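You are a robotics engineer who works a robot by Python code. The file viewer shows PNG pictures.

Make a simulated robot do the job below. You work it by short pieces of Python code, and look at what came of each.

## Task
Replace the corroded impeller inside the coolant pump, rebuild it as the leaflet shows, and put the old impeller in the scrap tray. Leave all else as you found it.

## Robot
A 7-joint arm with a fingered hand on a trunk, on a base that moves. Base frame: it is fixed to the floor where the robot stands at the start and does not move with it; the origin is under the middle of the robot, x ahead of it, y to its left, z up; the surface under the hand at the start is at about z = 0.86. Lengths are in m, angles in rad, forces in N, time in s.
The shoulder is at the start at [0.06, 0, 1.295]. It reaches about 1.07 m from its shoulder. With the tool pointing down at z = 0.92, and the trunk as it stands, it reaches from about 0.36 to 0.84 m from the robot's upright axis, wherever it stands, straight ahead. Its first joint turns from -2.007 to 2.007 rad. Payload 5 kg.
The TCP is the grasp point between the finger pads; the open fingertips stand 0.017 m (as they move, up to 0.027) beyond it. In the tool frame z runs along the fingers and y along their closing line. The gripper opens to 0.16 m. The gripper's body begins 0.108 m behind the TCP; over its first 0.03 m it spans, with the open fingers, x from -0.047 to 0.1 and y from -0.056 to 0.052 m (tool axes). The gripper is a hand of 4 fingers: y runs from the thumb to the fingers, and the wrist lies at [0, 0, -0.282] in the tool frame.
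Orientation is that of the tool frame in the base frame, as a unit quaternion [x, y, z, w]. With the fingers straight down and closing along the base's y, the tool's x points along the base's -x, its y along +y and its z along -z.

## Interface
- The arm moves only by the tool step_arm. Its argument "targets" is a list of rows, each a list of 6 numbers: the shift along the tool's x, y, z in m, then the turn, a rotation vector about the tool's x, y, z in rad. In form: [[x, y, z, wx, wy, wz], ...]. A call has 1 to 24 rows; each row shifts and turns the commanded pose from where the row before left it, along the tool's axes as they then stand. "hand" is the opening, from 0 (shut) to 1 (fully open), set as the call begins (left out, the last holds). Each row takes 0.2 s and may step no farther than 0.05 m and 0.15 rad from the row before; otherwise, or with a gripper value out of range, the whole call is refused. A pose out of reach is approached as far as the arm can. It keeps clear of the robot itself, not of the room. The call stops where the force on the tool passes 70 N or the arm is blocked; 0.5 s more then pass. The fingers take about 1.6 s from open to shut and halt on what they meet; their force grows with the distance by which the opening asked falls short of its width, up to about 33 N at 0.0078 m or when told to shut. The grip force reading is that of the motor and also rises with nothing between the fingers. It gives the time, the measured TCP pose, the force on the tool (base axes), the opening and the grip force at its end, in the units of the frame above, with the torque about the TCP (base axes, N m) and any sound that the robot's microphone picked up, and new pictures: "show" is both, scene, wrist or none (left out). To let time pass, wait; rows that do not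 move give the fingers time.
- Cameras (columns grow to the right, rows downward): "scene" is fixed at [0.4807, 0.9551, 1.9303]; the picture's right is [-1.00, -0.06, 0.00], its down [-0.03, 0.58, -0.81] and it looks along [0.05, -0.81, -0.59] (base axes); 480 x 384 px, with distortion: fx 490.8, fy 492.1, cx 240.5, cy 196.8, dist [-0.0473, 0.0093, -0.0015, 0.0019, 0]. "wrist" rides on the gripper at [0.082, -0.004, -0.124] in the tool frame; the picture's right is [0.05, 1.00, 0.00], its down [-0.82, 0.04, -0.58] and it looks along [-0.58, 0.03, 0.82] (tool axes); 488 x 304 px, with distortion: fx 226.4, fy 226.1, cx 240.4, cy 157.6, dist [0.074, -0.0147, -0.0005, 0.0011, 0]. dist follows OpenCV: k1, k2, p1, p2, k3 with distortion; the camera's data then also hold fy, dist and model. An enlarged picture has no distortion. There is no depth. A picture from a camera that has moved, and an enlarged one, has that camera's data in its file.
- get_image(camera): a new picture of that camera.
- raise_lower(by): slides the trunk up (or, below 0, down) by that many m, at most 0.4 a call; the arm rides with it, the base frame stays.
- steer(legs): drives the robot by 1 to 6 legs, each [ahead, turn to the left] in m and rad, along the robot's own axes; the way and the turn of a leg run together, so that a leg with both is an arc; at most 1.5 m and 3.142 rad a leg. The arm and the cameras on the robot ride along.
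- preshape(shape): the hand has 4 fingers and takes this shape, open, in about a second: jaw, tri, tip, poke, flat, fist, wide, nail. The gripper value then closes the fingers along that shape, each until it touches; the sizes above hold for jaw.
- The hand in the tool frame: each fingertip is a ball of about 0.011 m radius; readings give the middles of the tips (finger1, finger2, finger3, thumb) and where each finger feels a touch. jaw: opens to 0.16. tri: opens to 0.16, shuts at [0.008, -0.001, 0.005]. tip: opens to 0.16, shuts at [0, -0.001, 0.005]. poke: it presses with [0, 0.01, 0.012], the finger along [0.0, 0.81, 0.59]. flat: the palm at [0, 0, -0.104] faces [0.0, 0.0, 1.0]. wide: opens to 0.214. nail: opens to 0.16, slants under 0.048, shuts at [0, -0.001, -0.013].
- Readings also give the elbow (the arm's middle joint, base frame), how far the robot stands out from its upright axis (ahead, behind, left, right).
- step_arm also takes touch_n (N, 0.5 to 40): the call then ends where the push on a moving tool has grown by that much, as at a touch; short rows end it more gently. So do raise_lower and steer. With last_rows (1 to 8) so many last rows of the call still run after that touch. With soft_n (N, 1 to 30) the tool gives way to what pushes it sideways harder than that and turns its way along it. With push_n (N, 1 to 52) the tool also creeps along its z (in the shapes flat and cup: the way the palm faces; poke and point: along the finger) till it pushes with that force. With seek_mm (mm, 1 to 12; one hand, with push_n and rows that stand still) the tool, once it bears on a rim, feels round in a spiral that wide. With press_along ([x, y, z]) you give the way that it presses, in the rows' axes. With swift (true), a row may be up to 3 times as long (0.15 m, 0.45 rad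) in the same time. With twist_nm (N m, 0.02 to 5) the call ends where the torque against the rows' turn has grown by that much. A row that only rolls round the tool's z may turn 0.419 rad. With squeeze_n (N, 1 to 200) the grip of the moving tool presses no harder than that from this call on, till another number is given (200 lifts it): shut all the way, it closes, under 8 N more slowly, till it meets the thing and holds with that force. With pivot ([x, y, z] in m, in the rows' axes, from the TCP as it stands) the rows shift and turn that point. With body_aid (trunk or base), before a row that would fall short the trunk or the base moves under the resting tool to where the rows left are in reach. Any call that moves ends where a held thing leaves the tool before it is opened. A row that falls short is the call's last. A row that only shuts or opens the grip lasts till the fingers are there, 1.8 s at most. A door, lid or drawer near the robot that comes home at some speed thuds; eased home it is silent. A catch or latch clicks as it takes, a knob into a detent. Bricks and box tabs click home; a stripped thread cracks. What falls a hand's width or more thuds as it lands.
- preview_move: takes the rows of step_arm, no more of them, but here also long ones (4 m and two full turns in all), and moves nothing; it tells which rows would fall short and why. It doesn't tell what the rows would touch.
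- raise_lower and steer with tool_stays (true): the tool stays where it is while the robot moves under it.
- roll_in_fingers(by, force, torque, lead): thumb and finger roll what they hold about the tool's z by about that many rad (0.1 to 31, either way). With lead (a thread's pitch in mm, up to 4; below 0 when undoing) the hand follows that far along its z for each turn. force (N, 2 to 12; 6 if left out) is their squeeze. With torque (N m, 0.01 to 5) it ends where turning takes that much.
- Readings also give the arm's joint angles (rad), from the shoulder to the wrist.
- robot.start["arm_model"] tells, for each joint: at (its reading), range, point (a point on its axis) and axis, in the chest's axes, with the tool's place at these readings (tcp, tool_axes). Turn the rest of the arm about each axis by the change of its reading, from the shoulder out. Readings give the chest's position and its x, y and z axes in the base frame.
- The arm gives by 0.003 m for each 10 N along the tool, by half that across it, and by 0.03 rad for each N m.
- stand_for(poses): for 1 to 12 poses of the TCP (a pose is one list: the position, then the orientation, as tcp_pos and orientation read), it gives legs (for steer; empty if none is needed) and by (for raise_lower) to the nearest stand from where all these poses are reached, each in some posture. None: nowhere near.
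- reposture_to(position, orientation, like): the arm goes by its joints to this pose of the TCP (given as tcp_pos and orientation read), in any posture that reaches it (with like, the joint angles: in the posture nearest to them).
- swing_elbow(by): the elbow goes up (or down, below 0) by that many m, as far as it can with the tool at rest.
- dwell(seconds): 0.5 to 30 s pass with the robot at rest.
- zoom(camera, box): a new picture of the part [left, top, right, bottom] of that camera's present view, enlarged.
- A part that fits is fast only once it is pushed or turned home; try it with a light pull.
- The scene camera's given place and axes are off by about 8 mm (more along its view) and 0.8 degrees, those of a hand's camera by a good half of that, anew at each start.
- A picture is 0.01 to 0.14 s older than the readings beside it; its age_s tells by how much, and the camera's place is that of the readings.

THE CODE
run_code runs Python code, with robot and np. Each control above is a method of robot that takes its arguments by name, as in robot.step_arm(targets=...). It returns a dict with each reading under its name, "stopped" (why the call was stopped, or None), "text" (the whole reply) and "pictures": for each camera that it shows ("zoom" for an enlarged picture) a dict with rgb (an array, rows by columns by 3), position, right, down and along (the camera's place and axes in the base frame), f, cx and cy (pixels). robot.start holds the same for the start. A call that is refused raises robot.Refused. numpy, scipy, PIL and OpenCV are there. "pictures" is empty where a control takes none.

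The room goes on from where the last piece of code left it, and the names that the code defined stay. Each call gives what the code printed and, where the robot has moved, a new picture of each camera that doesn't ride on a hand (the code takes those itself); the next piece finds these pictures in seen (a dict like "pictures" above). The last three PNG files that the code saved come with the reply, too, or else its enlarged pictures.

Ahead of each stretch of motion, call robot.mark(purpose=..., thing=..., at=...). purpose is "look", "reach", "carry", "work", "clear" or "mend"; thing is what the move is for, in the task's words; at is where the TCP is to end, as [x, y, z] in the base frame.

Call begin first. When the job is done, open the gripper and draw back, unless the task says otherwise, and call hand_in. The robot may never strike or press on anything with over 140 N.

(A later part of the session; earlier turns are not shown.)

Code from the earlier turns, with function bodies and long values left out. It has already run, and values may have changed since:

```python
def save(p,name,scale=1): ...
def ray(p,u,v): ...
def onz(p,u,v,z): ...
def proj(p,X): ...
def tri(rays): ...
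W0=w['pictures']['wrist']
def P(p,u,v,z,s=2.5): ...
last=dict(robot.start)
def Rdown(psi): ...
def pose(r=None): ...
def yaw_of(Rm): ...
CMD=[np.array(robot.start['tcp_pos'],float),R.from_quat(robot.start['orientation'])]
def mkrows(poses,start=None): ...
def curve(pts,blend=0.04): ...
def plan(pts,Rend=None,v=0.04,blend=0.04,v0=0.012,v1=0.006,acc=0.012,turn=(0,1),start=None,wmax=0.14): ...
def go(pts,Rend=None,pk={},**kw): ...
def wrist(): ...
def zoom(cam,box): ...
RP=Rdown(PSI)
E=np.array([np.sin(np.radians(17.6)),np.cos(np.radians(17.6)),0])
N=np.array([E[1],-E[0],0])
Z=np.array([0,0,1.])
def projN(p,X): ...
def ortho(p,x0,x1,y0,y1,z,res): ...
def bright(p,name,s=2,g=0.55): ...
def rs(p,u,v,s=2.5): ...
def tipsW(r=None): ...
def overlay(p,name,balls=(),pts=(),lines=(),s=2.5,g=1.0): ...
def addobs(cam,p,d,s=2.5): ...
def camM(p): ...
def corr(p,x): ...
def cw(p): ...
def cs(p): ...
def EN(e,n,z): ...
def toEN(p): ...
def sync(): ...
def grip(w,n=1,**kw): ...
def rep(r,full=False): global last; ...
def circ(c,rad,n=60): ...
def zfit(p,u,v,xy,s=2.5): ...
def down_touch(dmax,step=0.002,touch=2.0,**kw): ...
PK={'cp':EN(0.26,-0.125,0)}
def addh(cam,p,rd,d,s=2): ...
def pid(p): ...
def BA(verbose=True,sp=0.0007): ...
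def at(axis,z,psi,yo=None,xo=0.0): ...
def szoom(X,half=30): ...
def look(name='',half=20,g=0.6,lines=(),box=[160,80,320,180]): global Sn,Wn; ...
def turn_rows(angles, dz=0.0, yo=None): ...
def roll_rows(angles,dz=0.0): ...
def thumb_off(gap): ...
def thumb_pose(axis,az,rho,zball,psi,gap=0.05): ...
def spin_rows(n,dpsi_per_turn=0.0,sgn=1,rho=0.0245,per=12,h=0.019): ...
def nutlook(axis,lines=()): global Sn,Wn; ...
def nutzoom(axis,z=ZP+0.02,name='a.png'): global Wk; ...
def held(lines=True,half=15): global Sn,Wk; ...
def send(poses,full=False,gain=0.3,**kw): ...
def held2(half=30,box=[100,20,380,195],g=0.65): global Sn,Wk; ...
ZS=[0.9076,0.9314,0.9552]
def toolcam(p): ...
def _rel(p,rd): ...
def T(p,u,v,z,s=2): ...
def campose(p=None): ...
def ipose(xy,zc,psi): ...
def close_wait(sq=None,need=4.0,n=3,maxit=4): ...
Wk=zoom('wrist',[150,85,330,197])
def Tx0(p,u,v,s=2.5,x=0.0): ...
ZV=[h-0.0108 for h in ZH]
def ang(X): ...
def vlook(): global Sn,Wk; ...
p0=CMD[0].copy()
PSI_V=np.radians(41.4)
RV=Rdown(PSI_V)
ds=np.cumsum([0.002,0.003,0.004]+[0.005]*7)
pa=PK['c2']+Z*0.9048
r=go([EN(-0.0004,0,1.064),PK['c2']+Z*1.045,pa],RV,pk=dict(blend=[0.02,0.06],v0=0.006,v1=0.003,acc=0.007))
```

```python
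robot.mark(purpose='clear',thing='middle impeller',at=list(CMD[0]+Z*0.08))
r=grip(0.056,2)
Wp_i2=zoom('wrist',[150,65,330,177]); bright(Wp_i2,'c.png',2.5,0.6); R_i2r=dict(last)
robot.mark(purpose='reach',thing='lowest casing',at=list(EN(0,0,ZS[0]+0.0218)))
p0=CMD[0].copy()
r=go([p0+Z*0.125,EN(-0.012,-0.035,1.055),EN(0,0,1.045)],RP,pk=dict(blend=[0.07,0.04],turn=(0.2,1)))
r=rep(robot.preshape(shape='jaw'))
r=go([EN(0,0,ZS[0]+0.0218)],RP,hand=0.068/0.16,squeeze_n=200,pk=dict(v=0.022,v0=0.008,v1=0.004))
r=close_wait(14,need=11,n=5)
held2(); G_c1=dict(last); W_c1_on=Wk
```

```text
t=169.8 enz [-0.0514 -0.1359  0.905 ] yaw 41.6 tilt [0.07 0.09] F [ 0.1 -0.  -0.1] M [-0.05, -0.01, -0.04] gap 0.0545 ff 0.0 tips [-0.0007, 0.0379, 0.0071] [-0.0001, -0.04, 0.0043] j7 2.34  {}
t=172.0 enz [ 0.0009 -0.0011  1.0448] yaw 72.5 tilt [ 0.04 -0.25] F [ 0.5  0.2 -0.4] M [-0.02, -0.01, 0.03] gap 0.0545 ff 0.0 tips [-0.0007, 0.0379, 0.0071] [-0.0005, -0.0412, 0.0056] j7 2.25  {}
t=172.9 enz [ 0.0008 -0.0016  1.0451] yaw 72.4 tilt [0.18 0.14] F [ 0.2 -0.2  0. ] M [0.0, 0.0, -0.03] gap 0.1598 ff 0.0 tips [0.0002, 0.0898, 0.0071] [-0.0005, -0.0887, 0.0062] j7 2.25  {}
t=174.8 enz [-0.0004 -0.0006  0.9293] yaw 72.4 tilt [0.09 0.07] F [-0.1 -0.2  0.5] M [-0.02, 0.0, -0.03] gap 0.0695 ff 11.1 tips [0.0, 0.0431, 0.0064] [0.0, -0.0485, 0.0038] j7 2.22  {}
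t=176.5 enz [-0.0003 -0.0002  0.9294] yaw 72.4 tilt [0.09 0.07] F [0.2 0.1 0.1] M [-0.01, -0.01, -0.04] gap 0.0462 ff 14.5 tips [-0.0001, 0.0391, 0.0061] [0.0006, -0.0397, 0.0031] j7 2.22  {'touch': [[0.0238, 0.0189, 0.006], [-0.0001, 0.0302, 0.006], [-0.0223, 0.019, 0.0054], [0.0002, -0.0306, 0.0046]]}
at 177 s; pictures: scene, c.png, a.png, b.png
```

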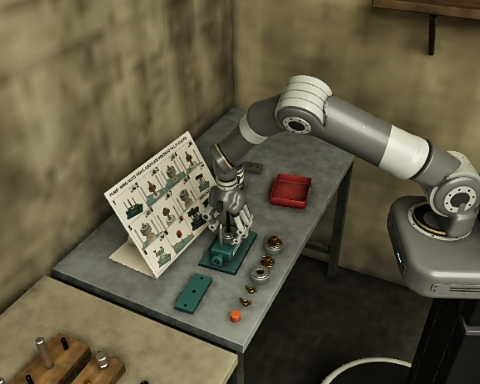

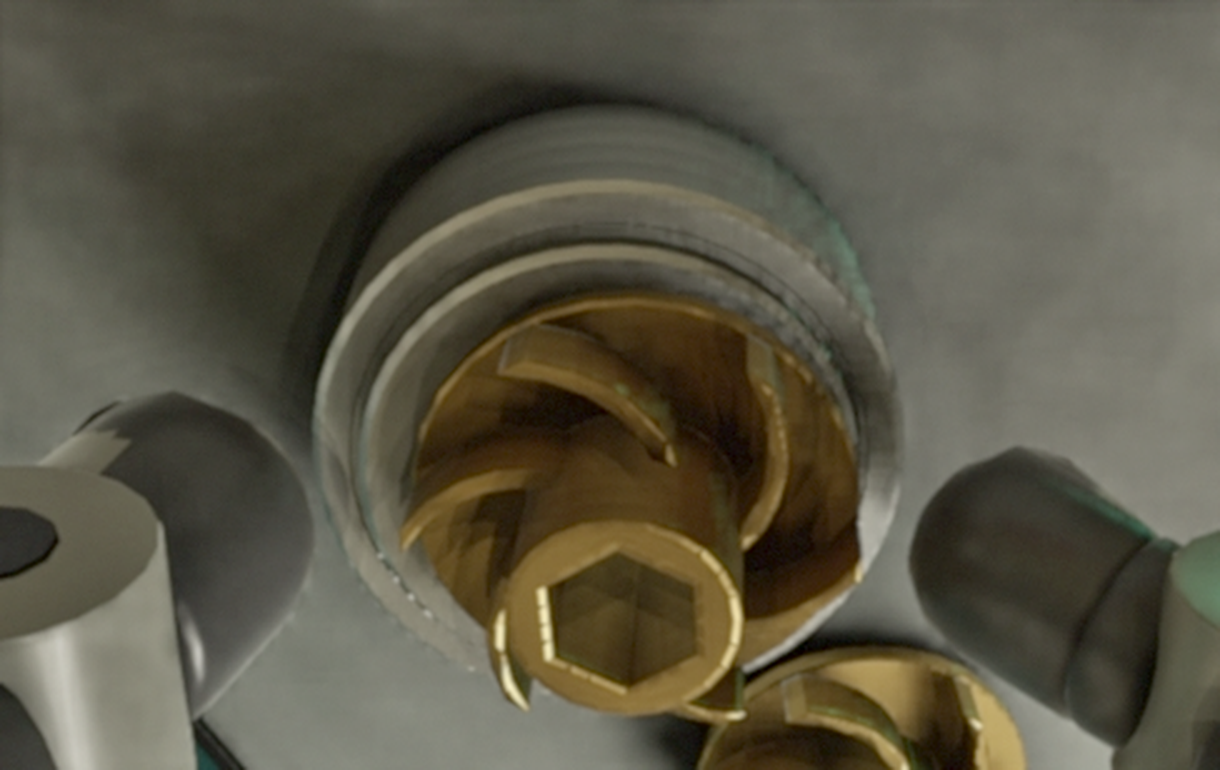

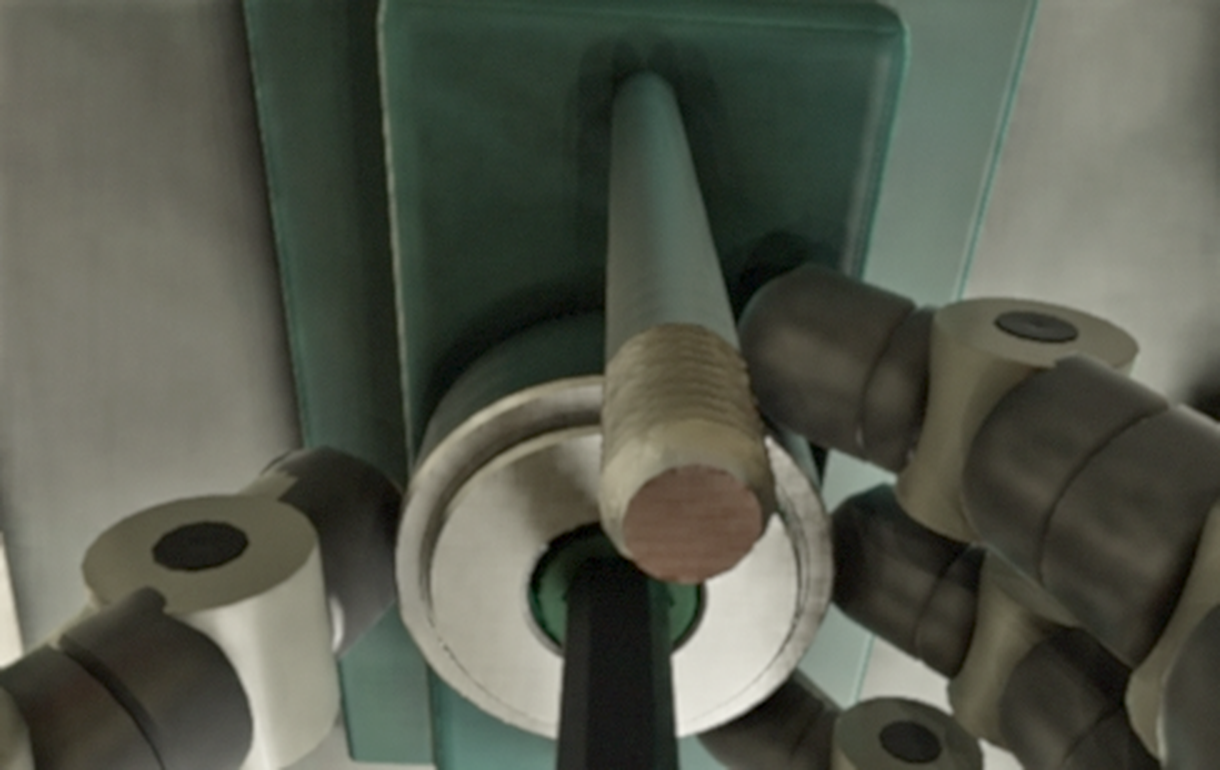

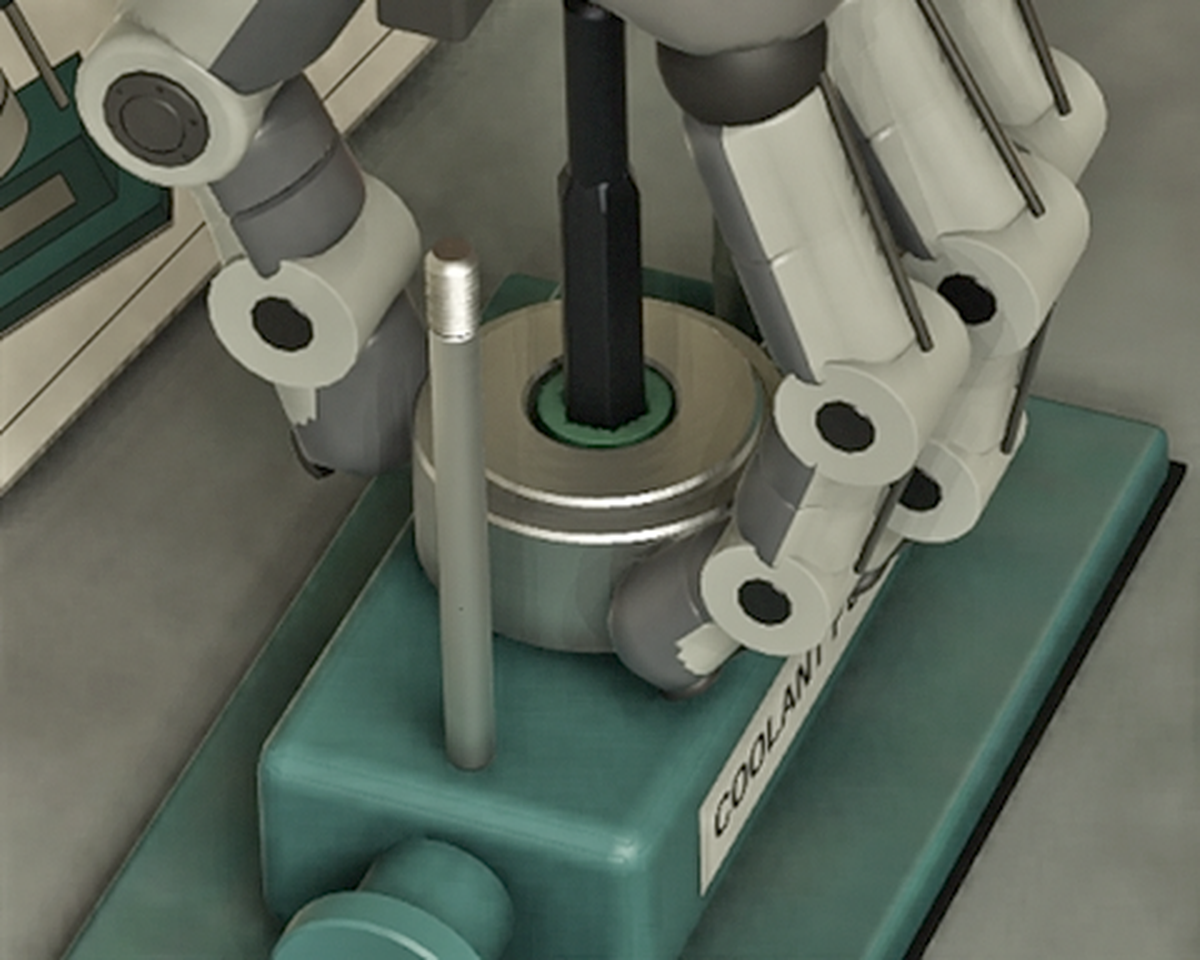

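```python
PK['c1']=EN(-0.138,-0.135,0)
robot.mark(purpose='carry',thing='lowest casing',at=list(PK['c1']+Z*0.8805))
r=go([EN(0,0,1.073),PK['c1']+Z*1.055,PK['c1']+Z*0.8806],RP,pk=dict(blend=[0.022,0.07],v0=0.003,v1=0.003,acc=0.007))
R_c1=dict(last); CMD_c1=CMD[0].copy()
if r['ft_force'][2]<4 and not r['stopped']:
    robot.mark(purpose='clear',thing='lowest casing',at=list(CMD[0]+Z*0.08))
    r=grip(0.074,2)
held2(); Wp_c1=Wk
S13=zoom('scene',[210,216,250,248]); bright(S13,'c.png',2.5,0.7)
```

```text
t=180.3 enz [-0.1389 -0.1325  0.8806] yaw 72.4 tilt [0.09 0.07] F [-0.4 -0.3 -2.3] M [0.0, 0.02, 0.03] gap 0.045 ff 13.8 tips [-0.0001, 0.0391, 0.0061] [-0.0001, -0.0395, 0.0043] j7 1.79  {'touch': [[0.0225, 0.019, 0.0066], [0.0, 0.0316, 0.006], [-0.0224, 0.0194, 0.0053], [0.0001, -0.0295, 0.0033]]}
t=181.7 enz [-0.139  -0.1325  0.8809] yaw 72.4 tilt [0.18 0.14] F [ 0.1 -0.1 -0.6] M [-0.02, 0.02, -0.01] gap 0.0745 ff 0.0 tips [-0.0005, 0.0478, 0.0071] [-0.0004, -0.0507, 0.0049] j7 1.79  {}
at 182 s; pictures: scene, a.png, b.png, c.png
```

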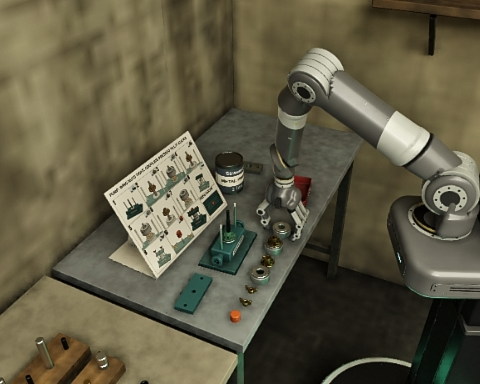

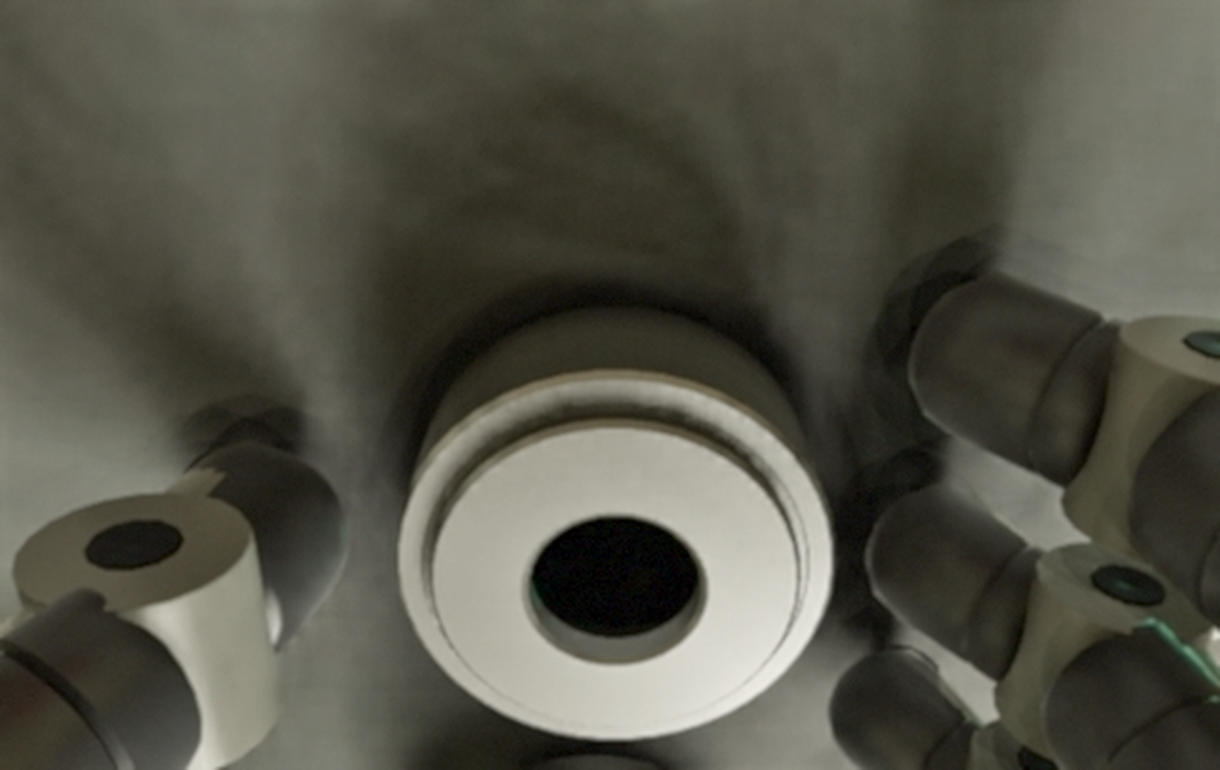

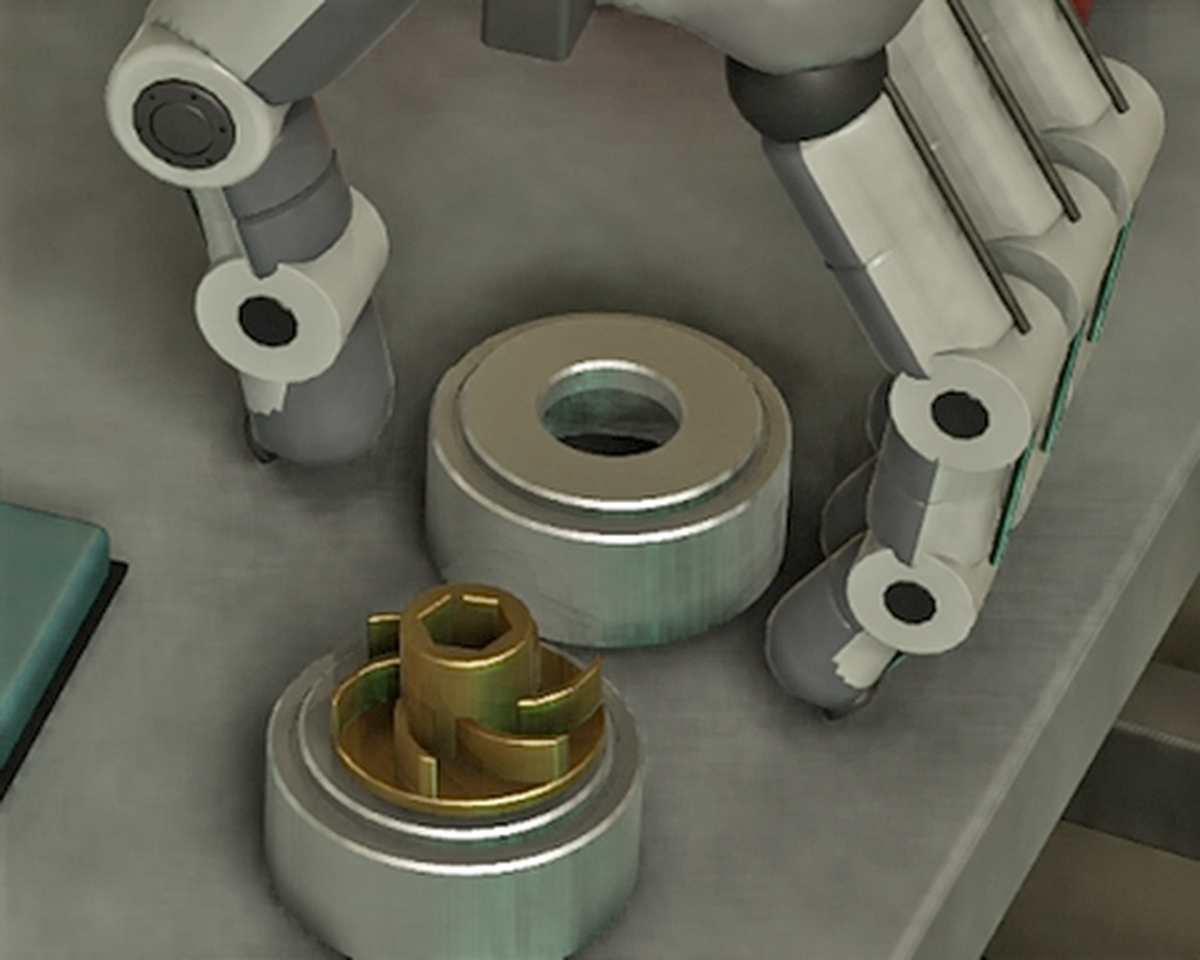

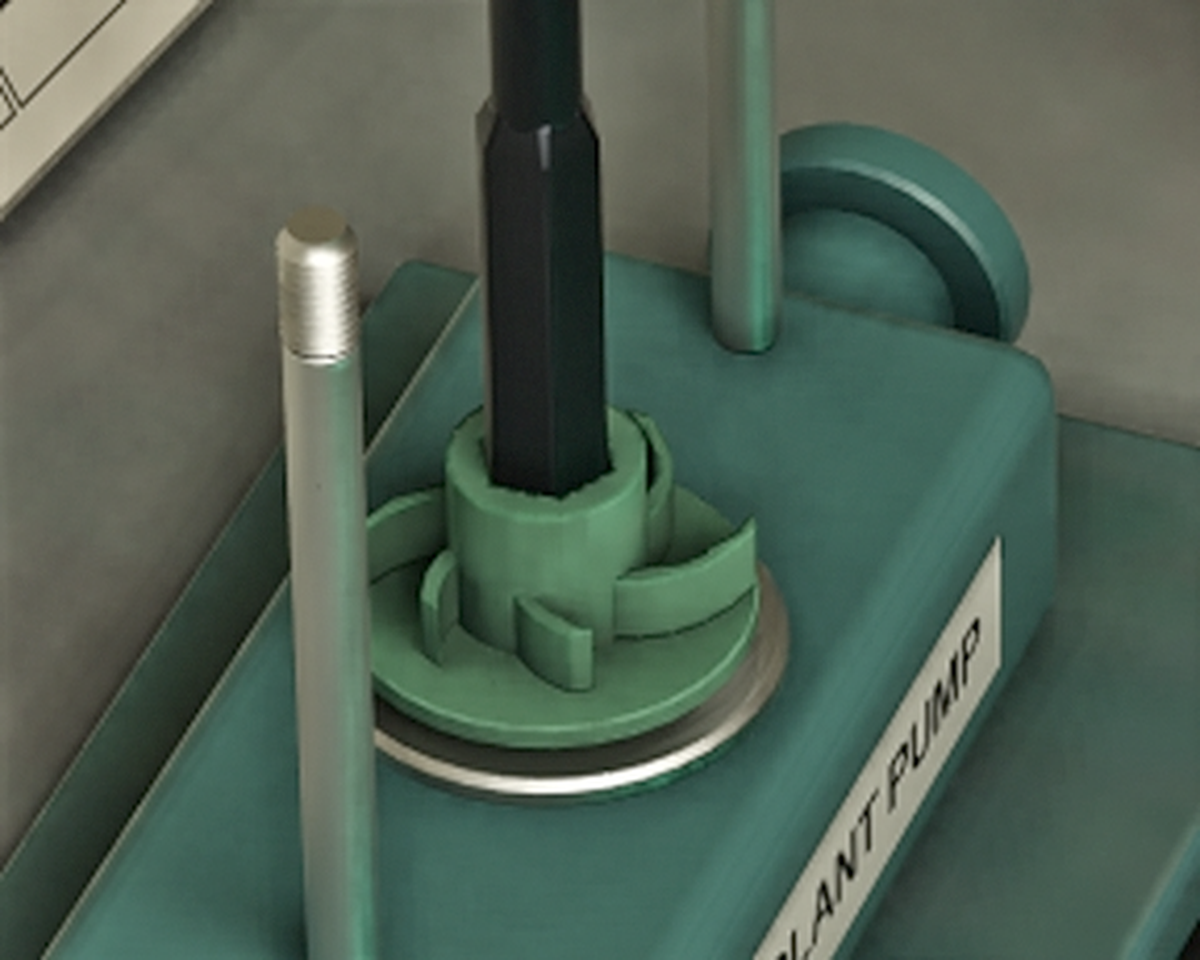

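```python
print([ang(P(cs(S13),u,v,ZV[0])) for u,v in [(753,520),(637,412),(585,630)]])
PSI_O=np.radians(96); RO=Rdown(PSI_O)
robot.mark(purpose='reach',thing='corroded impeller',at=list(EN(0,0,ZV[0]+0.0058)))
CMD[0]=CMD[0]+0.2*(pose()[0]-CMD[0]); p0=CMD[0].copy()
r=go([p0+Z*0.15,EN(-0.035,-0.04,1.06),EN(0,0,1.045)],RO,pk=dict(blend=[0.07,0.04],turn=(0.25,1)))
r=rep(robot.preshape(shape='tip'))
W=wrist(); u,v=proj(cw(W),EN(0,0,ZV[0])); Wk=zoom('wrist',[u-48,max(0,v-30),u+48,max(0,v-30)+60]); bright(Wk,'a.png',2.5,0.6)
```

```text
[(0.0214, -116.2), (0.0218, -176.7), (0.0161, -35.2)]
t=184.4 enz [ 0.0001 -0.0014  1.0459] yaw 95.7 tilt [0.21 0.1 ] F [ 0.6 -0.1  0.5] M [0.04, -0.01, -0.02] gap 0.0744 ff 0.1 tips [0.0008, 0.0476, 0.0077] [-0.0004, -0.0507, 0.0049] j7 1.91  {}
t=185.3 enz [-0.0001 -0.0016  1.0461] yaw 95.6 tilt [0.26 0.25] F [0.  0.  0.5] M [-0.01, -0.01, 0.01] gap 0.16 ff 0.0 tips [0.0001, 0.0906, 0.007] [-0.0003, -0.0904, 0.0051] j7 1.91  {}
at 185 s; pictures: scene, a.png
```

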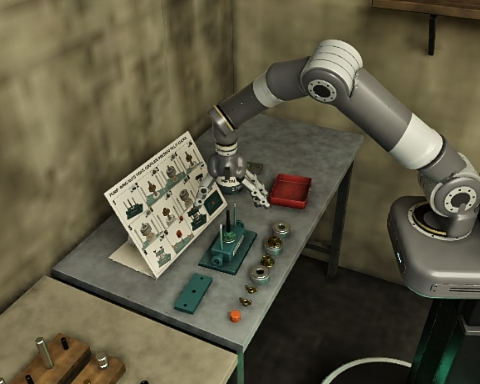

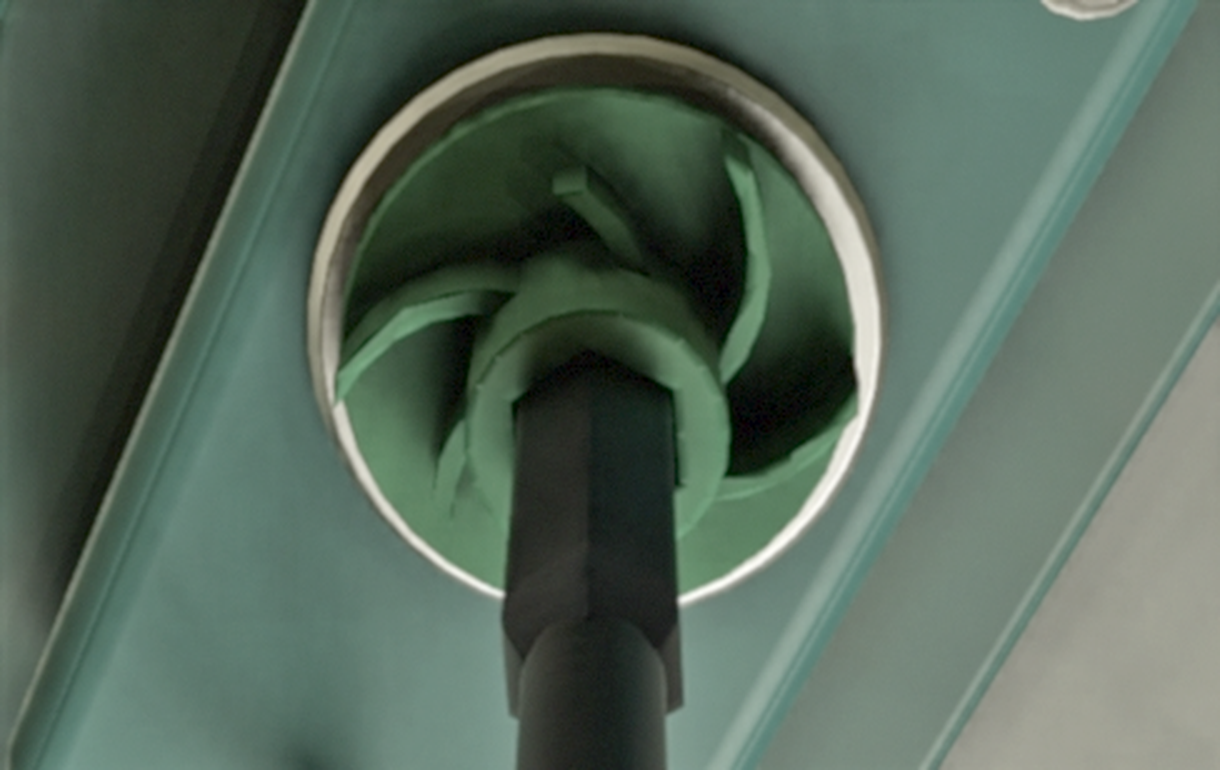

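```python
r=go([EN(0,0.0003,ZV[0]+0.0060)],RO,hand=0.056/0.16,squeeze_n=200,pk=dict(v=0.02,v0=0.008,v1=0.004))
vlook(); Wk0=Wk
import shutil; shutil.copy('a.png','c.png')
print('cam-derived',toEN(campose(Wk)[0]),'cmd',toEN(CMD[0]))
```

```text
t=187.2 enz [0.0012 0.0013 0.9302] yaw 96.0 tilt [0. 0.] F [ 0.2 -1.4  0. ] M [-0.01, -0.01, 0.0] gap 0.0627 ff 13.3 tips [0.0003, 0.0393, 0.0059] [0.0002, -0.0474, 0.0037] j7 1.90  {}
cam-derived [0.0019 0.0013 0.9299] cmd [0.0003 0.0006 0.9298]
at 187 s; pictures: scene, a.png, b.png, c.png
```

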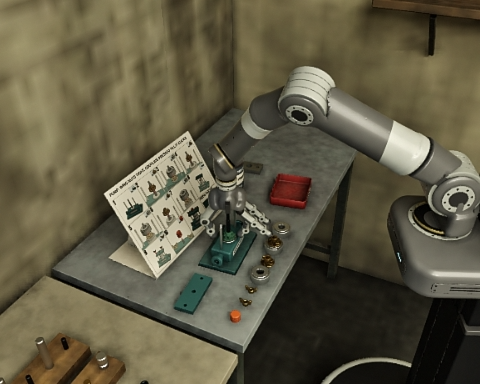

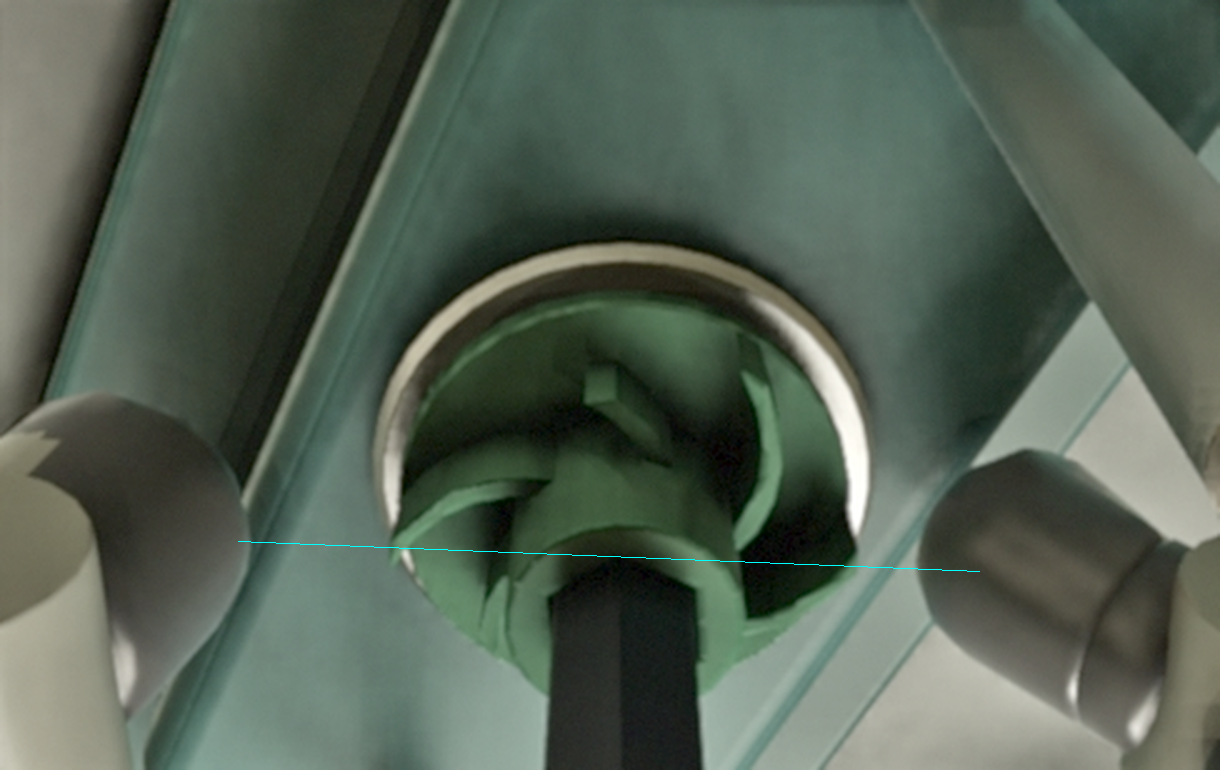

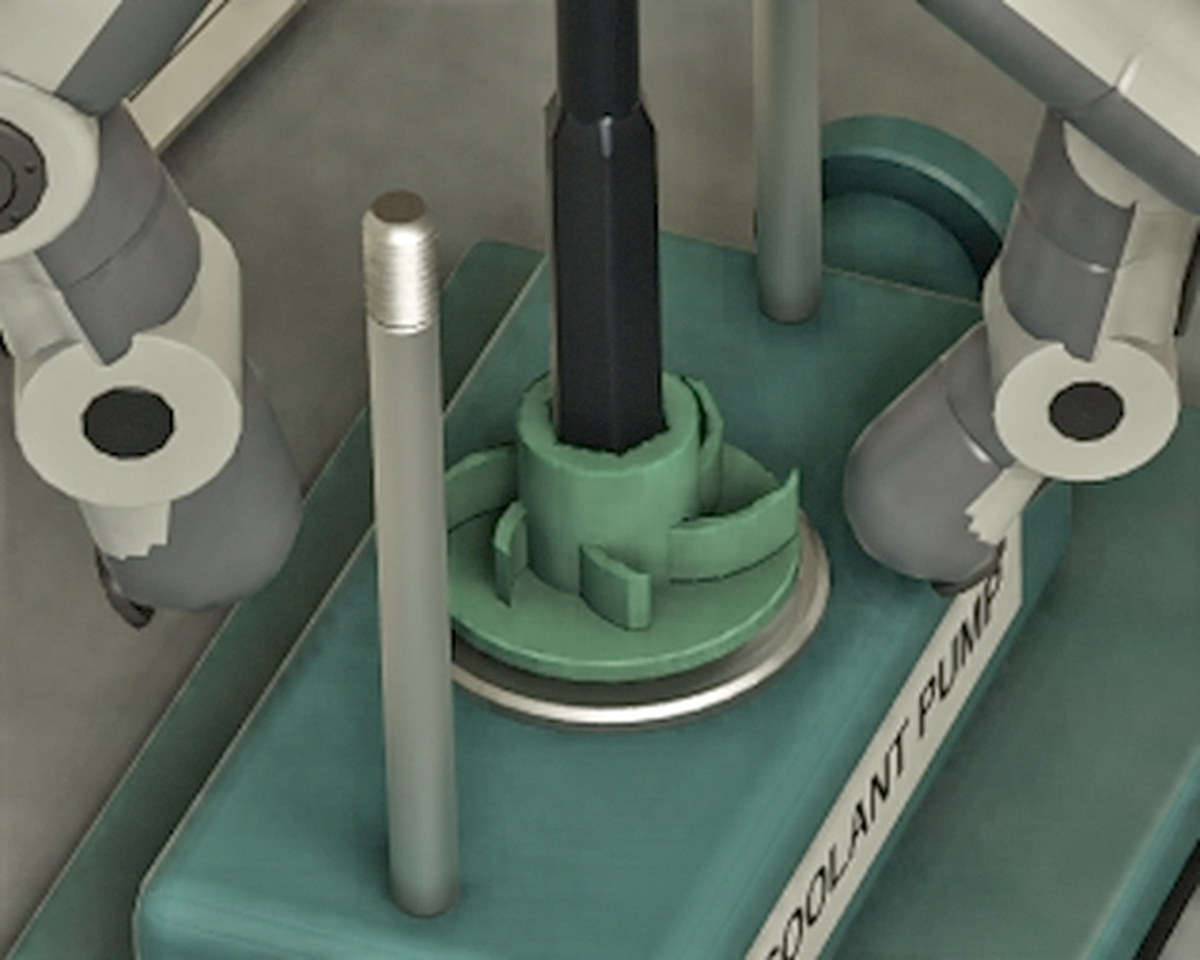

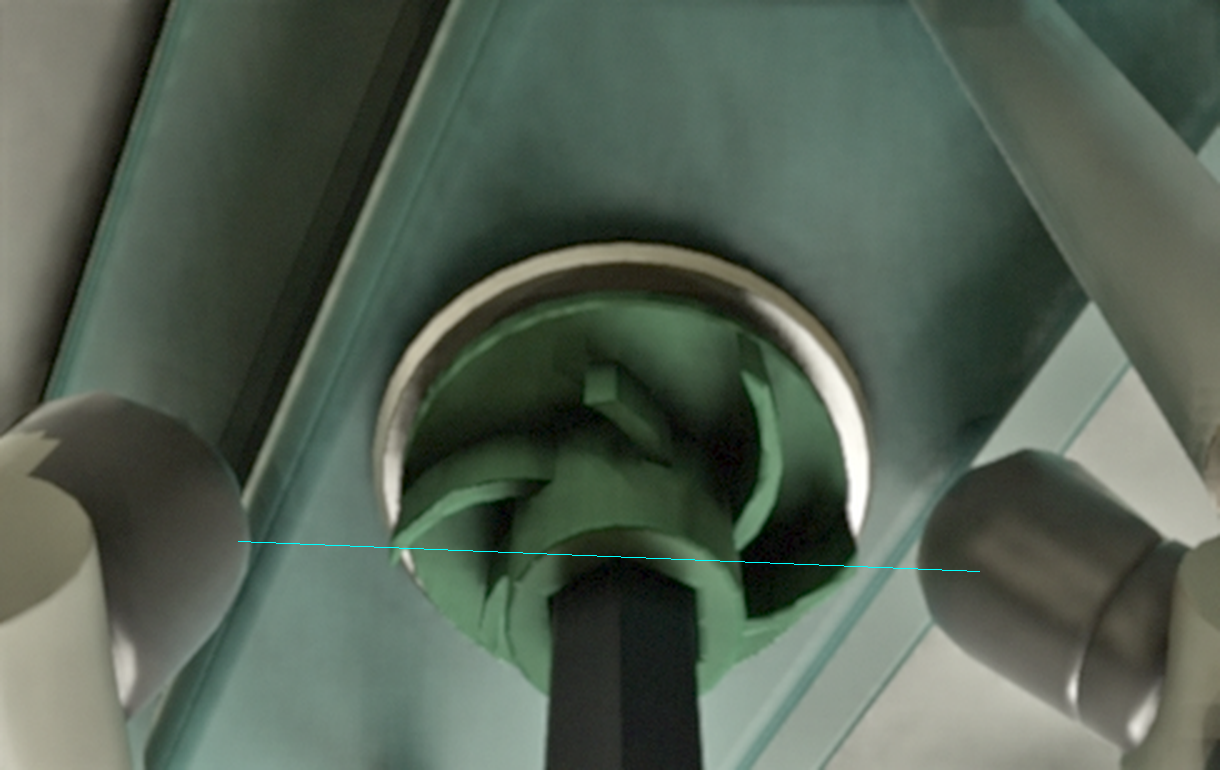

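```python
TR=[tri([rs(cs(Zc0),*a),rs(cw(W0),*b)]) for Zc0 in [zoom('scene',[190,80,380,232])] for a,b in (((505,733),(695,383)),((731,766),(760,235)),((768,617),(525,170)),((556,591),(497,330)))]
for t in TR: print(t)
r=close_wait(12,need=8,n=3); G_i1=dict(last)
robot.mark(purpose='carry',thing='corroded impeller',at=list(np.mean([t[0] for t in TR],0)))
p0=CMD[0].copy()
r=send([(p0+Z*d,RO) for d in np.cumsum([0.002,0.003,0.004]+[0.005]*3)],gain=0,touch_n=10)
vlook()
```

```text
(array([ 0.4583, -0.4822,  0.8961]), [0.001416770201969736, 0.0014167702019696768])
(array([ 0.3348, -0.4566,  0.8977]), [0.001655903065240753, 0.0016559030652407098])
(array([ 0.303 , -0.6101,  0.8959]), [9.348044768758924e-05, 9.348044768757873e-05])
(array([ 0.4255, -0.6382,  0.889 ]), [0.004700444960105636, 0.004700444960105731])
t=189.7 enz [0.0014 0.0014 0.9304] yaw 96.0 tilt [0. 0.] F [0.4 0.9 0. ] M [-0.02, 0.01, 0.01] gap 0.04 ff 11.9 tips [0.0007, 0.0305, 0.0059] [0.0002, -0.0299, 0.0036] j7 1.90  {'touch': [None, [0.0014, 0.0234, 0.0062], None, [-0.0015, -0.0193, 0.0043]]}
t=191.4 enz [ 0.0006 -0.0001  0.9528] yaw 96.0 tilt [0. 0.] F [ 1.7  2.2 -1.4] M [-0.04, 0.02, -0.02] gap 0.0392 ff 11.7 tips [0.0007, 0.0305, 0.0059] [0.0002, -0.0299, 0.0036] j7 1.90  {'touch': [None, [0.0009, 0.0231, 0.0061], None, [-0.0007, -0.0202, 0.0042]]}
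at 191 s; pictures: scene, a.png, b.png
```

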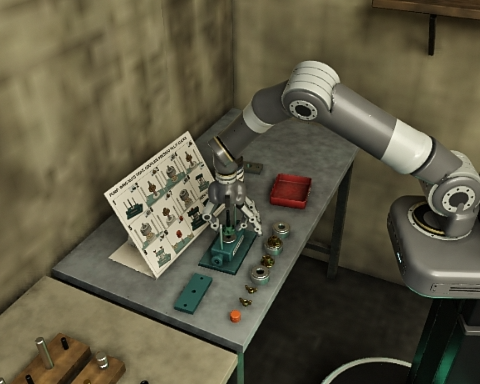

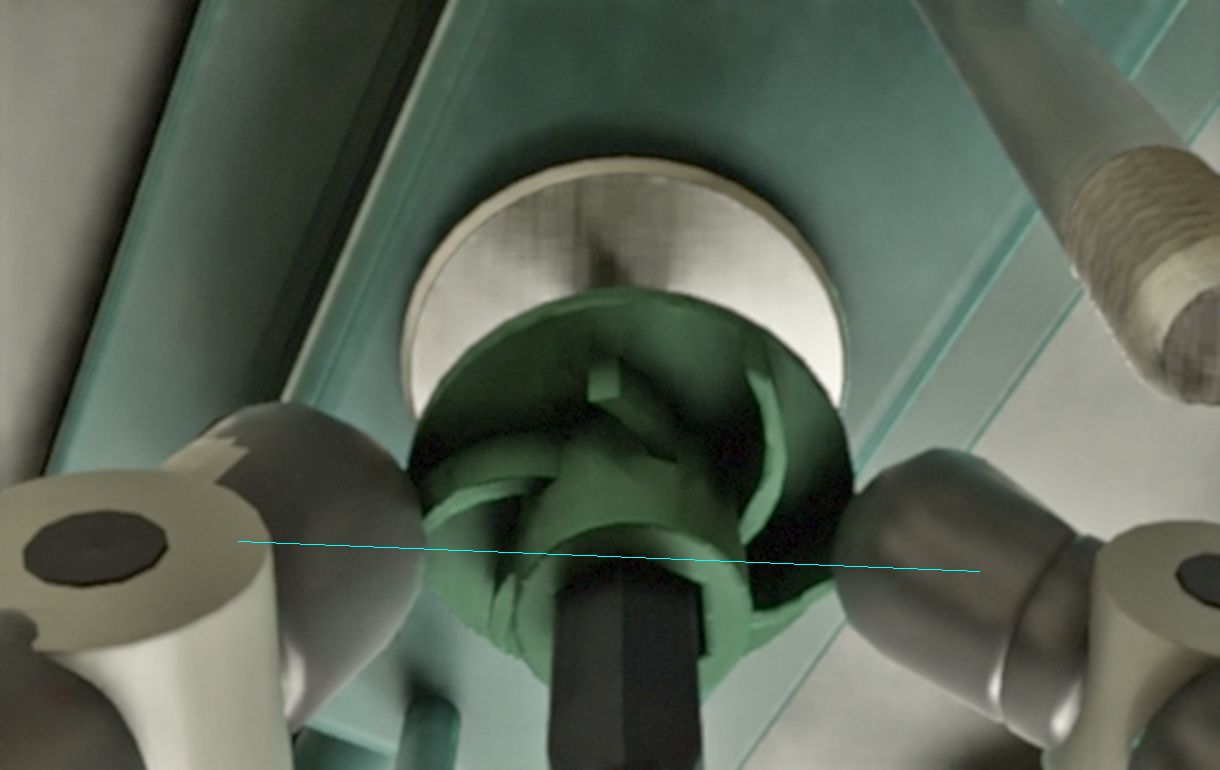

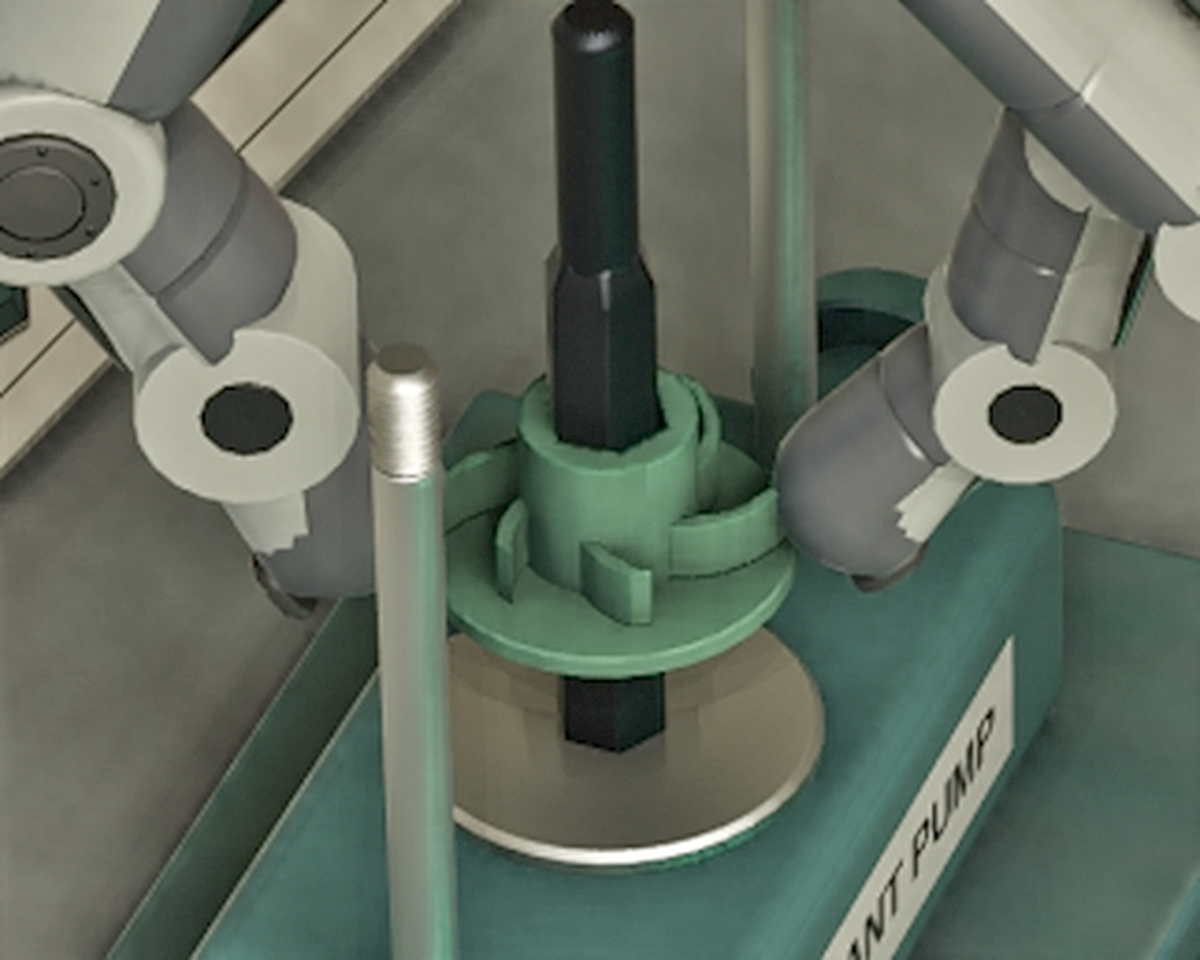

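```python
TC=np.array([0.3805,-0.546,0]); PSI_T=np.radians(168.3); RT=Rdown(PSI_T); ty=RT.apply([0,1,0])
pt=TC+ty*0.008
robot.mark(purpose='carry',thing='corroded impeller',at=list(pt+Z*0.882))
top=CMD[0]*[1,1,0]+0.0004*(E+N)+Z*1.066
ps=plan([top,pt+Z*1.03,pt+Z*0.925],RT,blend=[0.022,0.07],v0=0.006,v1=0.006,acc=0.006,turn=(0.27,0.85))
print(len(ps),robot.preview_move(targets=mkrows(ps[:24]))['text'])
for i in range(0,len(ps),24):
    r=send(ps[i:i+24])
    if r['stopped']: break
W8=wrist(); bright(W8,'a.png',2.5,0.6)
Sn=szoom(pose()[0]-Z*0.02,40); bright(Sn,'b.png',2.5,0.6)
```

```text
20 every row is in reach
fingertips at the last pose, as now bent (base frame): [[0.389, -0.653, 0.921], [0.373, -0.584, 0.919], [0.33, -0.641, 0.921], [0.385, -0.525, 0.921]]
t=195.9 enz [-0.3667 -0.1056  0.9247] yaw 168.5 tilt [-0.02 -0.11] F [ 0.2 -0.7 -0.6] M [0.0, -0.01, 0.0] gap 0.0388 ff 12.6 tips [0.0007, 0.0305, 0.0059] [-0.0001, -0.0292, 0.0042] j7 0.27  {'touch': [None, [0.001, 0.0231, 0.0063], None, [-0.0014, -0.0195, 0.0042]]}
at 196 s; pictures: scene, a.png, b.png
```

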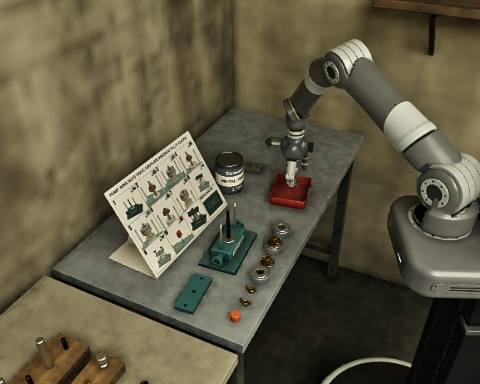

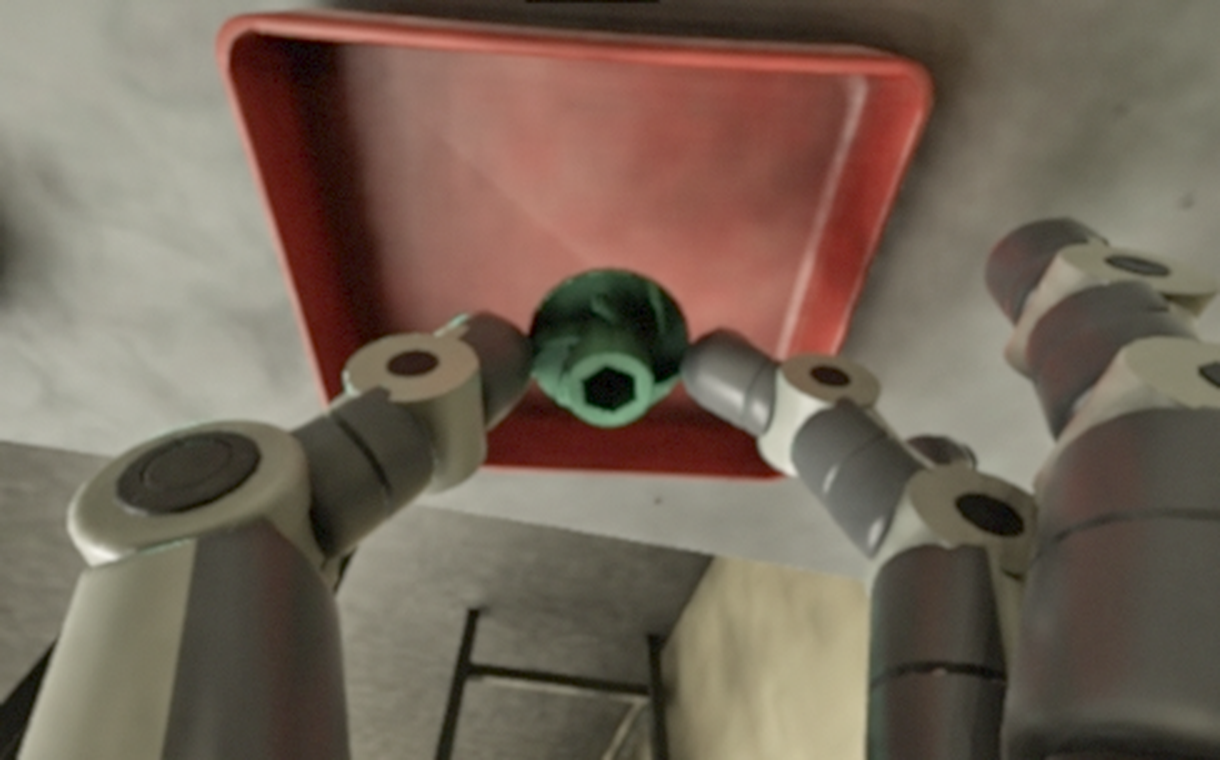

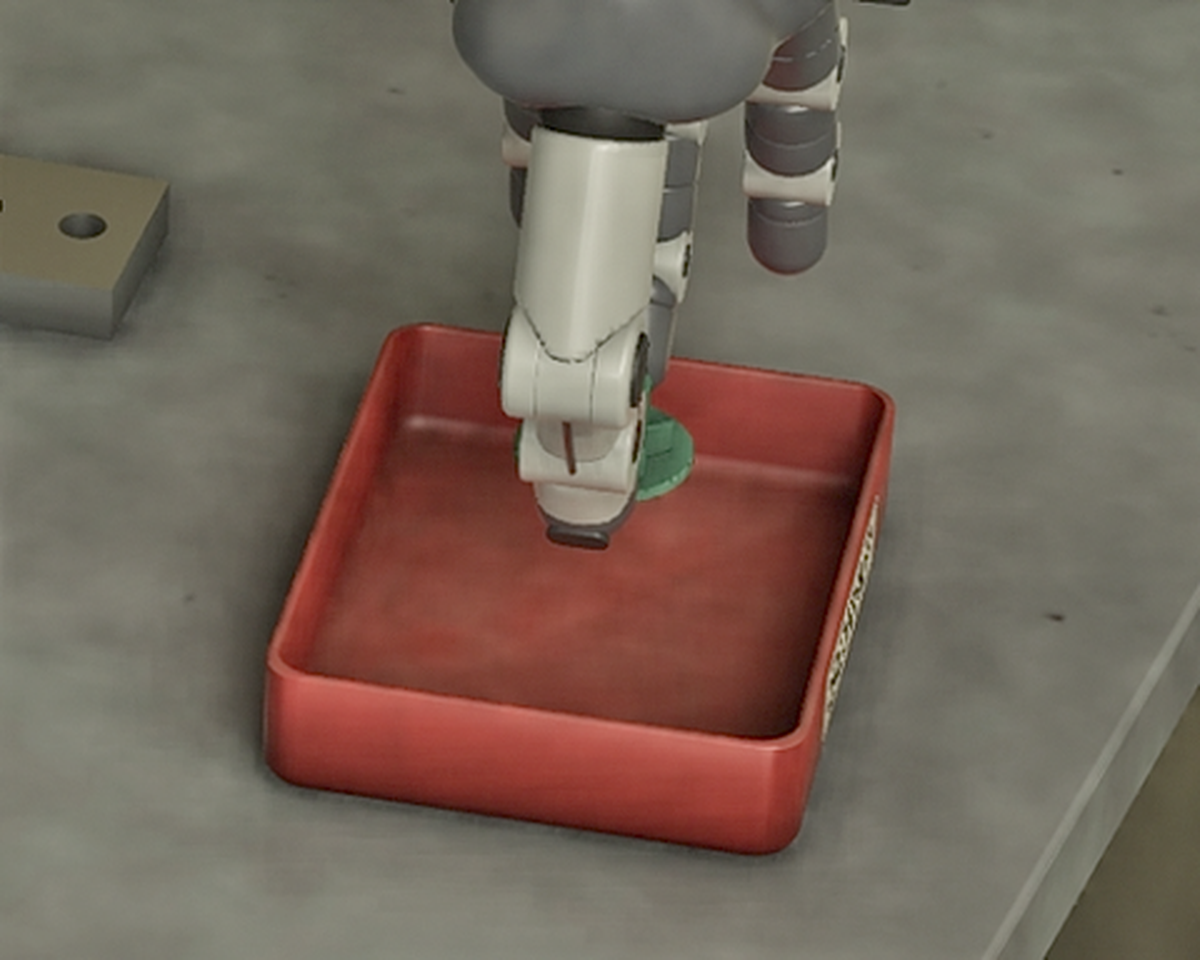

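```python
print(last['fingertips'])
zr=pose()[0][2]-0.896
a=T(W8,892,210,zr,2.5); b=T(W8,845,355,zr,2.5); c=T(W8,290,300,zr,2.5); print(a,b,c)
yw=(a[1]+b[1])/2
shift=float(np.clip(yw-0.0685,-0.01,0.012)); print(shift)
pt2=CMD[0]*[1,1,0]+ty*shift
ps=plan([pt2+Z*0.915,pt2+Z*0.880],RT,v=0.005,v0=0.005,v1=0.002,blend=0.005)
r=send(ps,touch_n=3)
W8b=wrist(); bright(W8b,'a.png',2.5,0.6)
Sn=szoom(pose()[0],40); bright(Sn,'b.png',2.5,0.6)
```

```text
[[0.0302, 0.0949, 0.0036], [0.0007, 0.0305, 0.0059], [-0.0302, 0.0938, 0.004], [-0.0001, -0.0292, 0.0042]]
[0.0355 0.0718 0.0287] [-0.0072  0.0732  0.0287] [ 0.003  -0.0868  0.0287]
0.004002816229649098
t=198.6 enz [-0.3714 -0.1043  0.8824] yaw 168.5 tilt [-0.02 -0.11] F [ 0.2 -0.5  1.1] M [0.05, -0.01, 0.01] gap 0.0388 ff 12.5 tips [0.0007, 0.0305, 0.0059] [-0.0001, -0.0292, 0.0042] j7 0.27 STOP:stopped in row 10: the force on the tool changed by as much as was asked; the commanded pose now lies on the row's line, as far along as the tool got {'touch': [None, [0.0017, 0.0235, 0.0063], None, [-0.0016, -0.0211, 0.0057]], 'stopped in row 10': "the force on the tool changed by as much as was asked; the commanded pose now lies on the row's line, as far along as the tool got"}
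   >> stopped in row 10: the force on the tool changed by as much as was asked; the commanded pose now lies on the row's line, as far along as the tool got
at 199 s; pictures: scene, a.png, b.png
```

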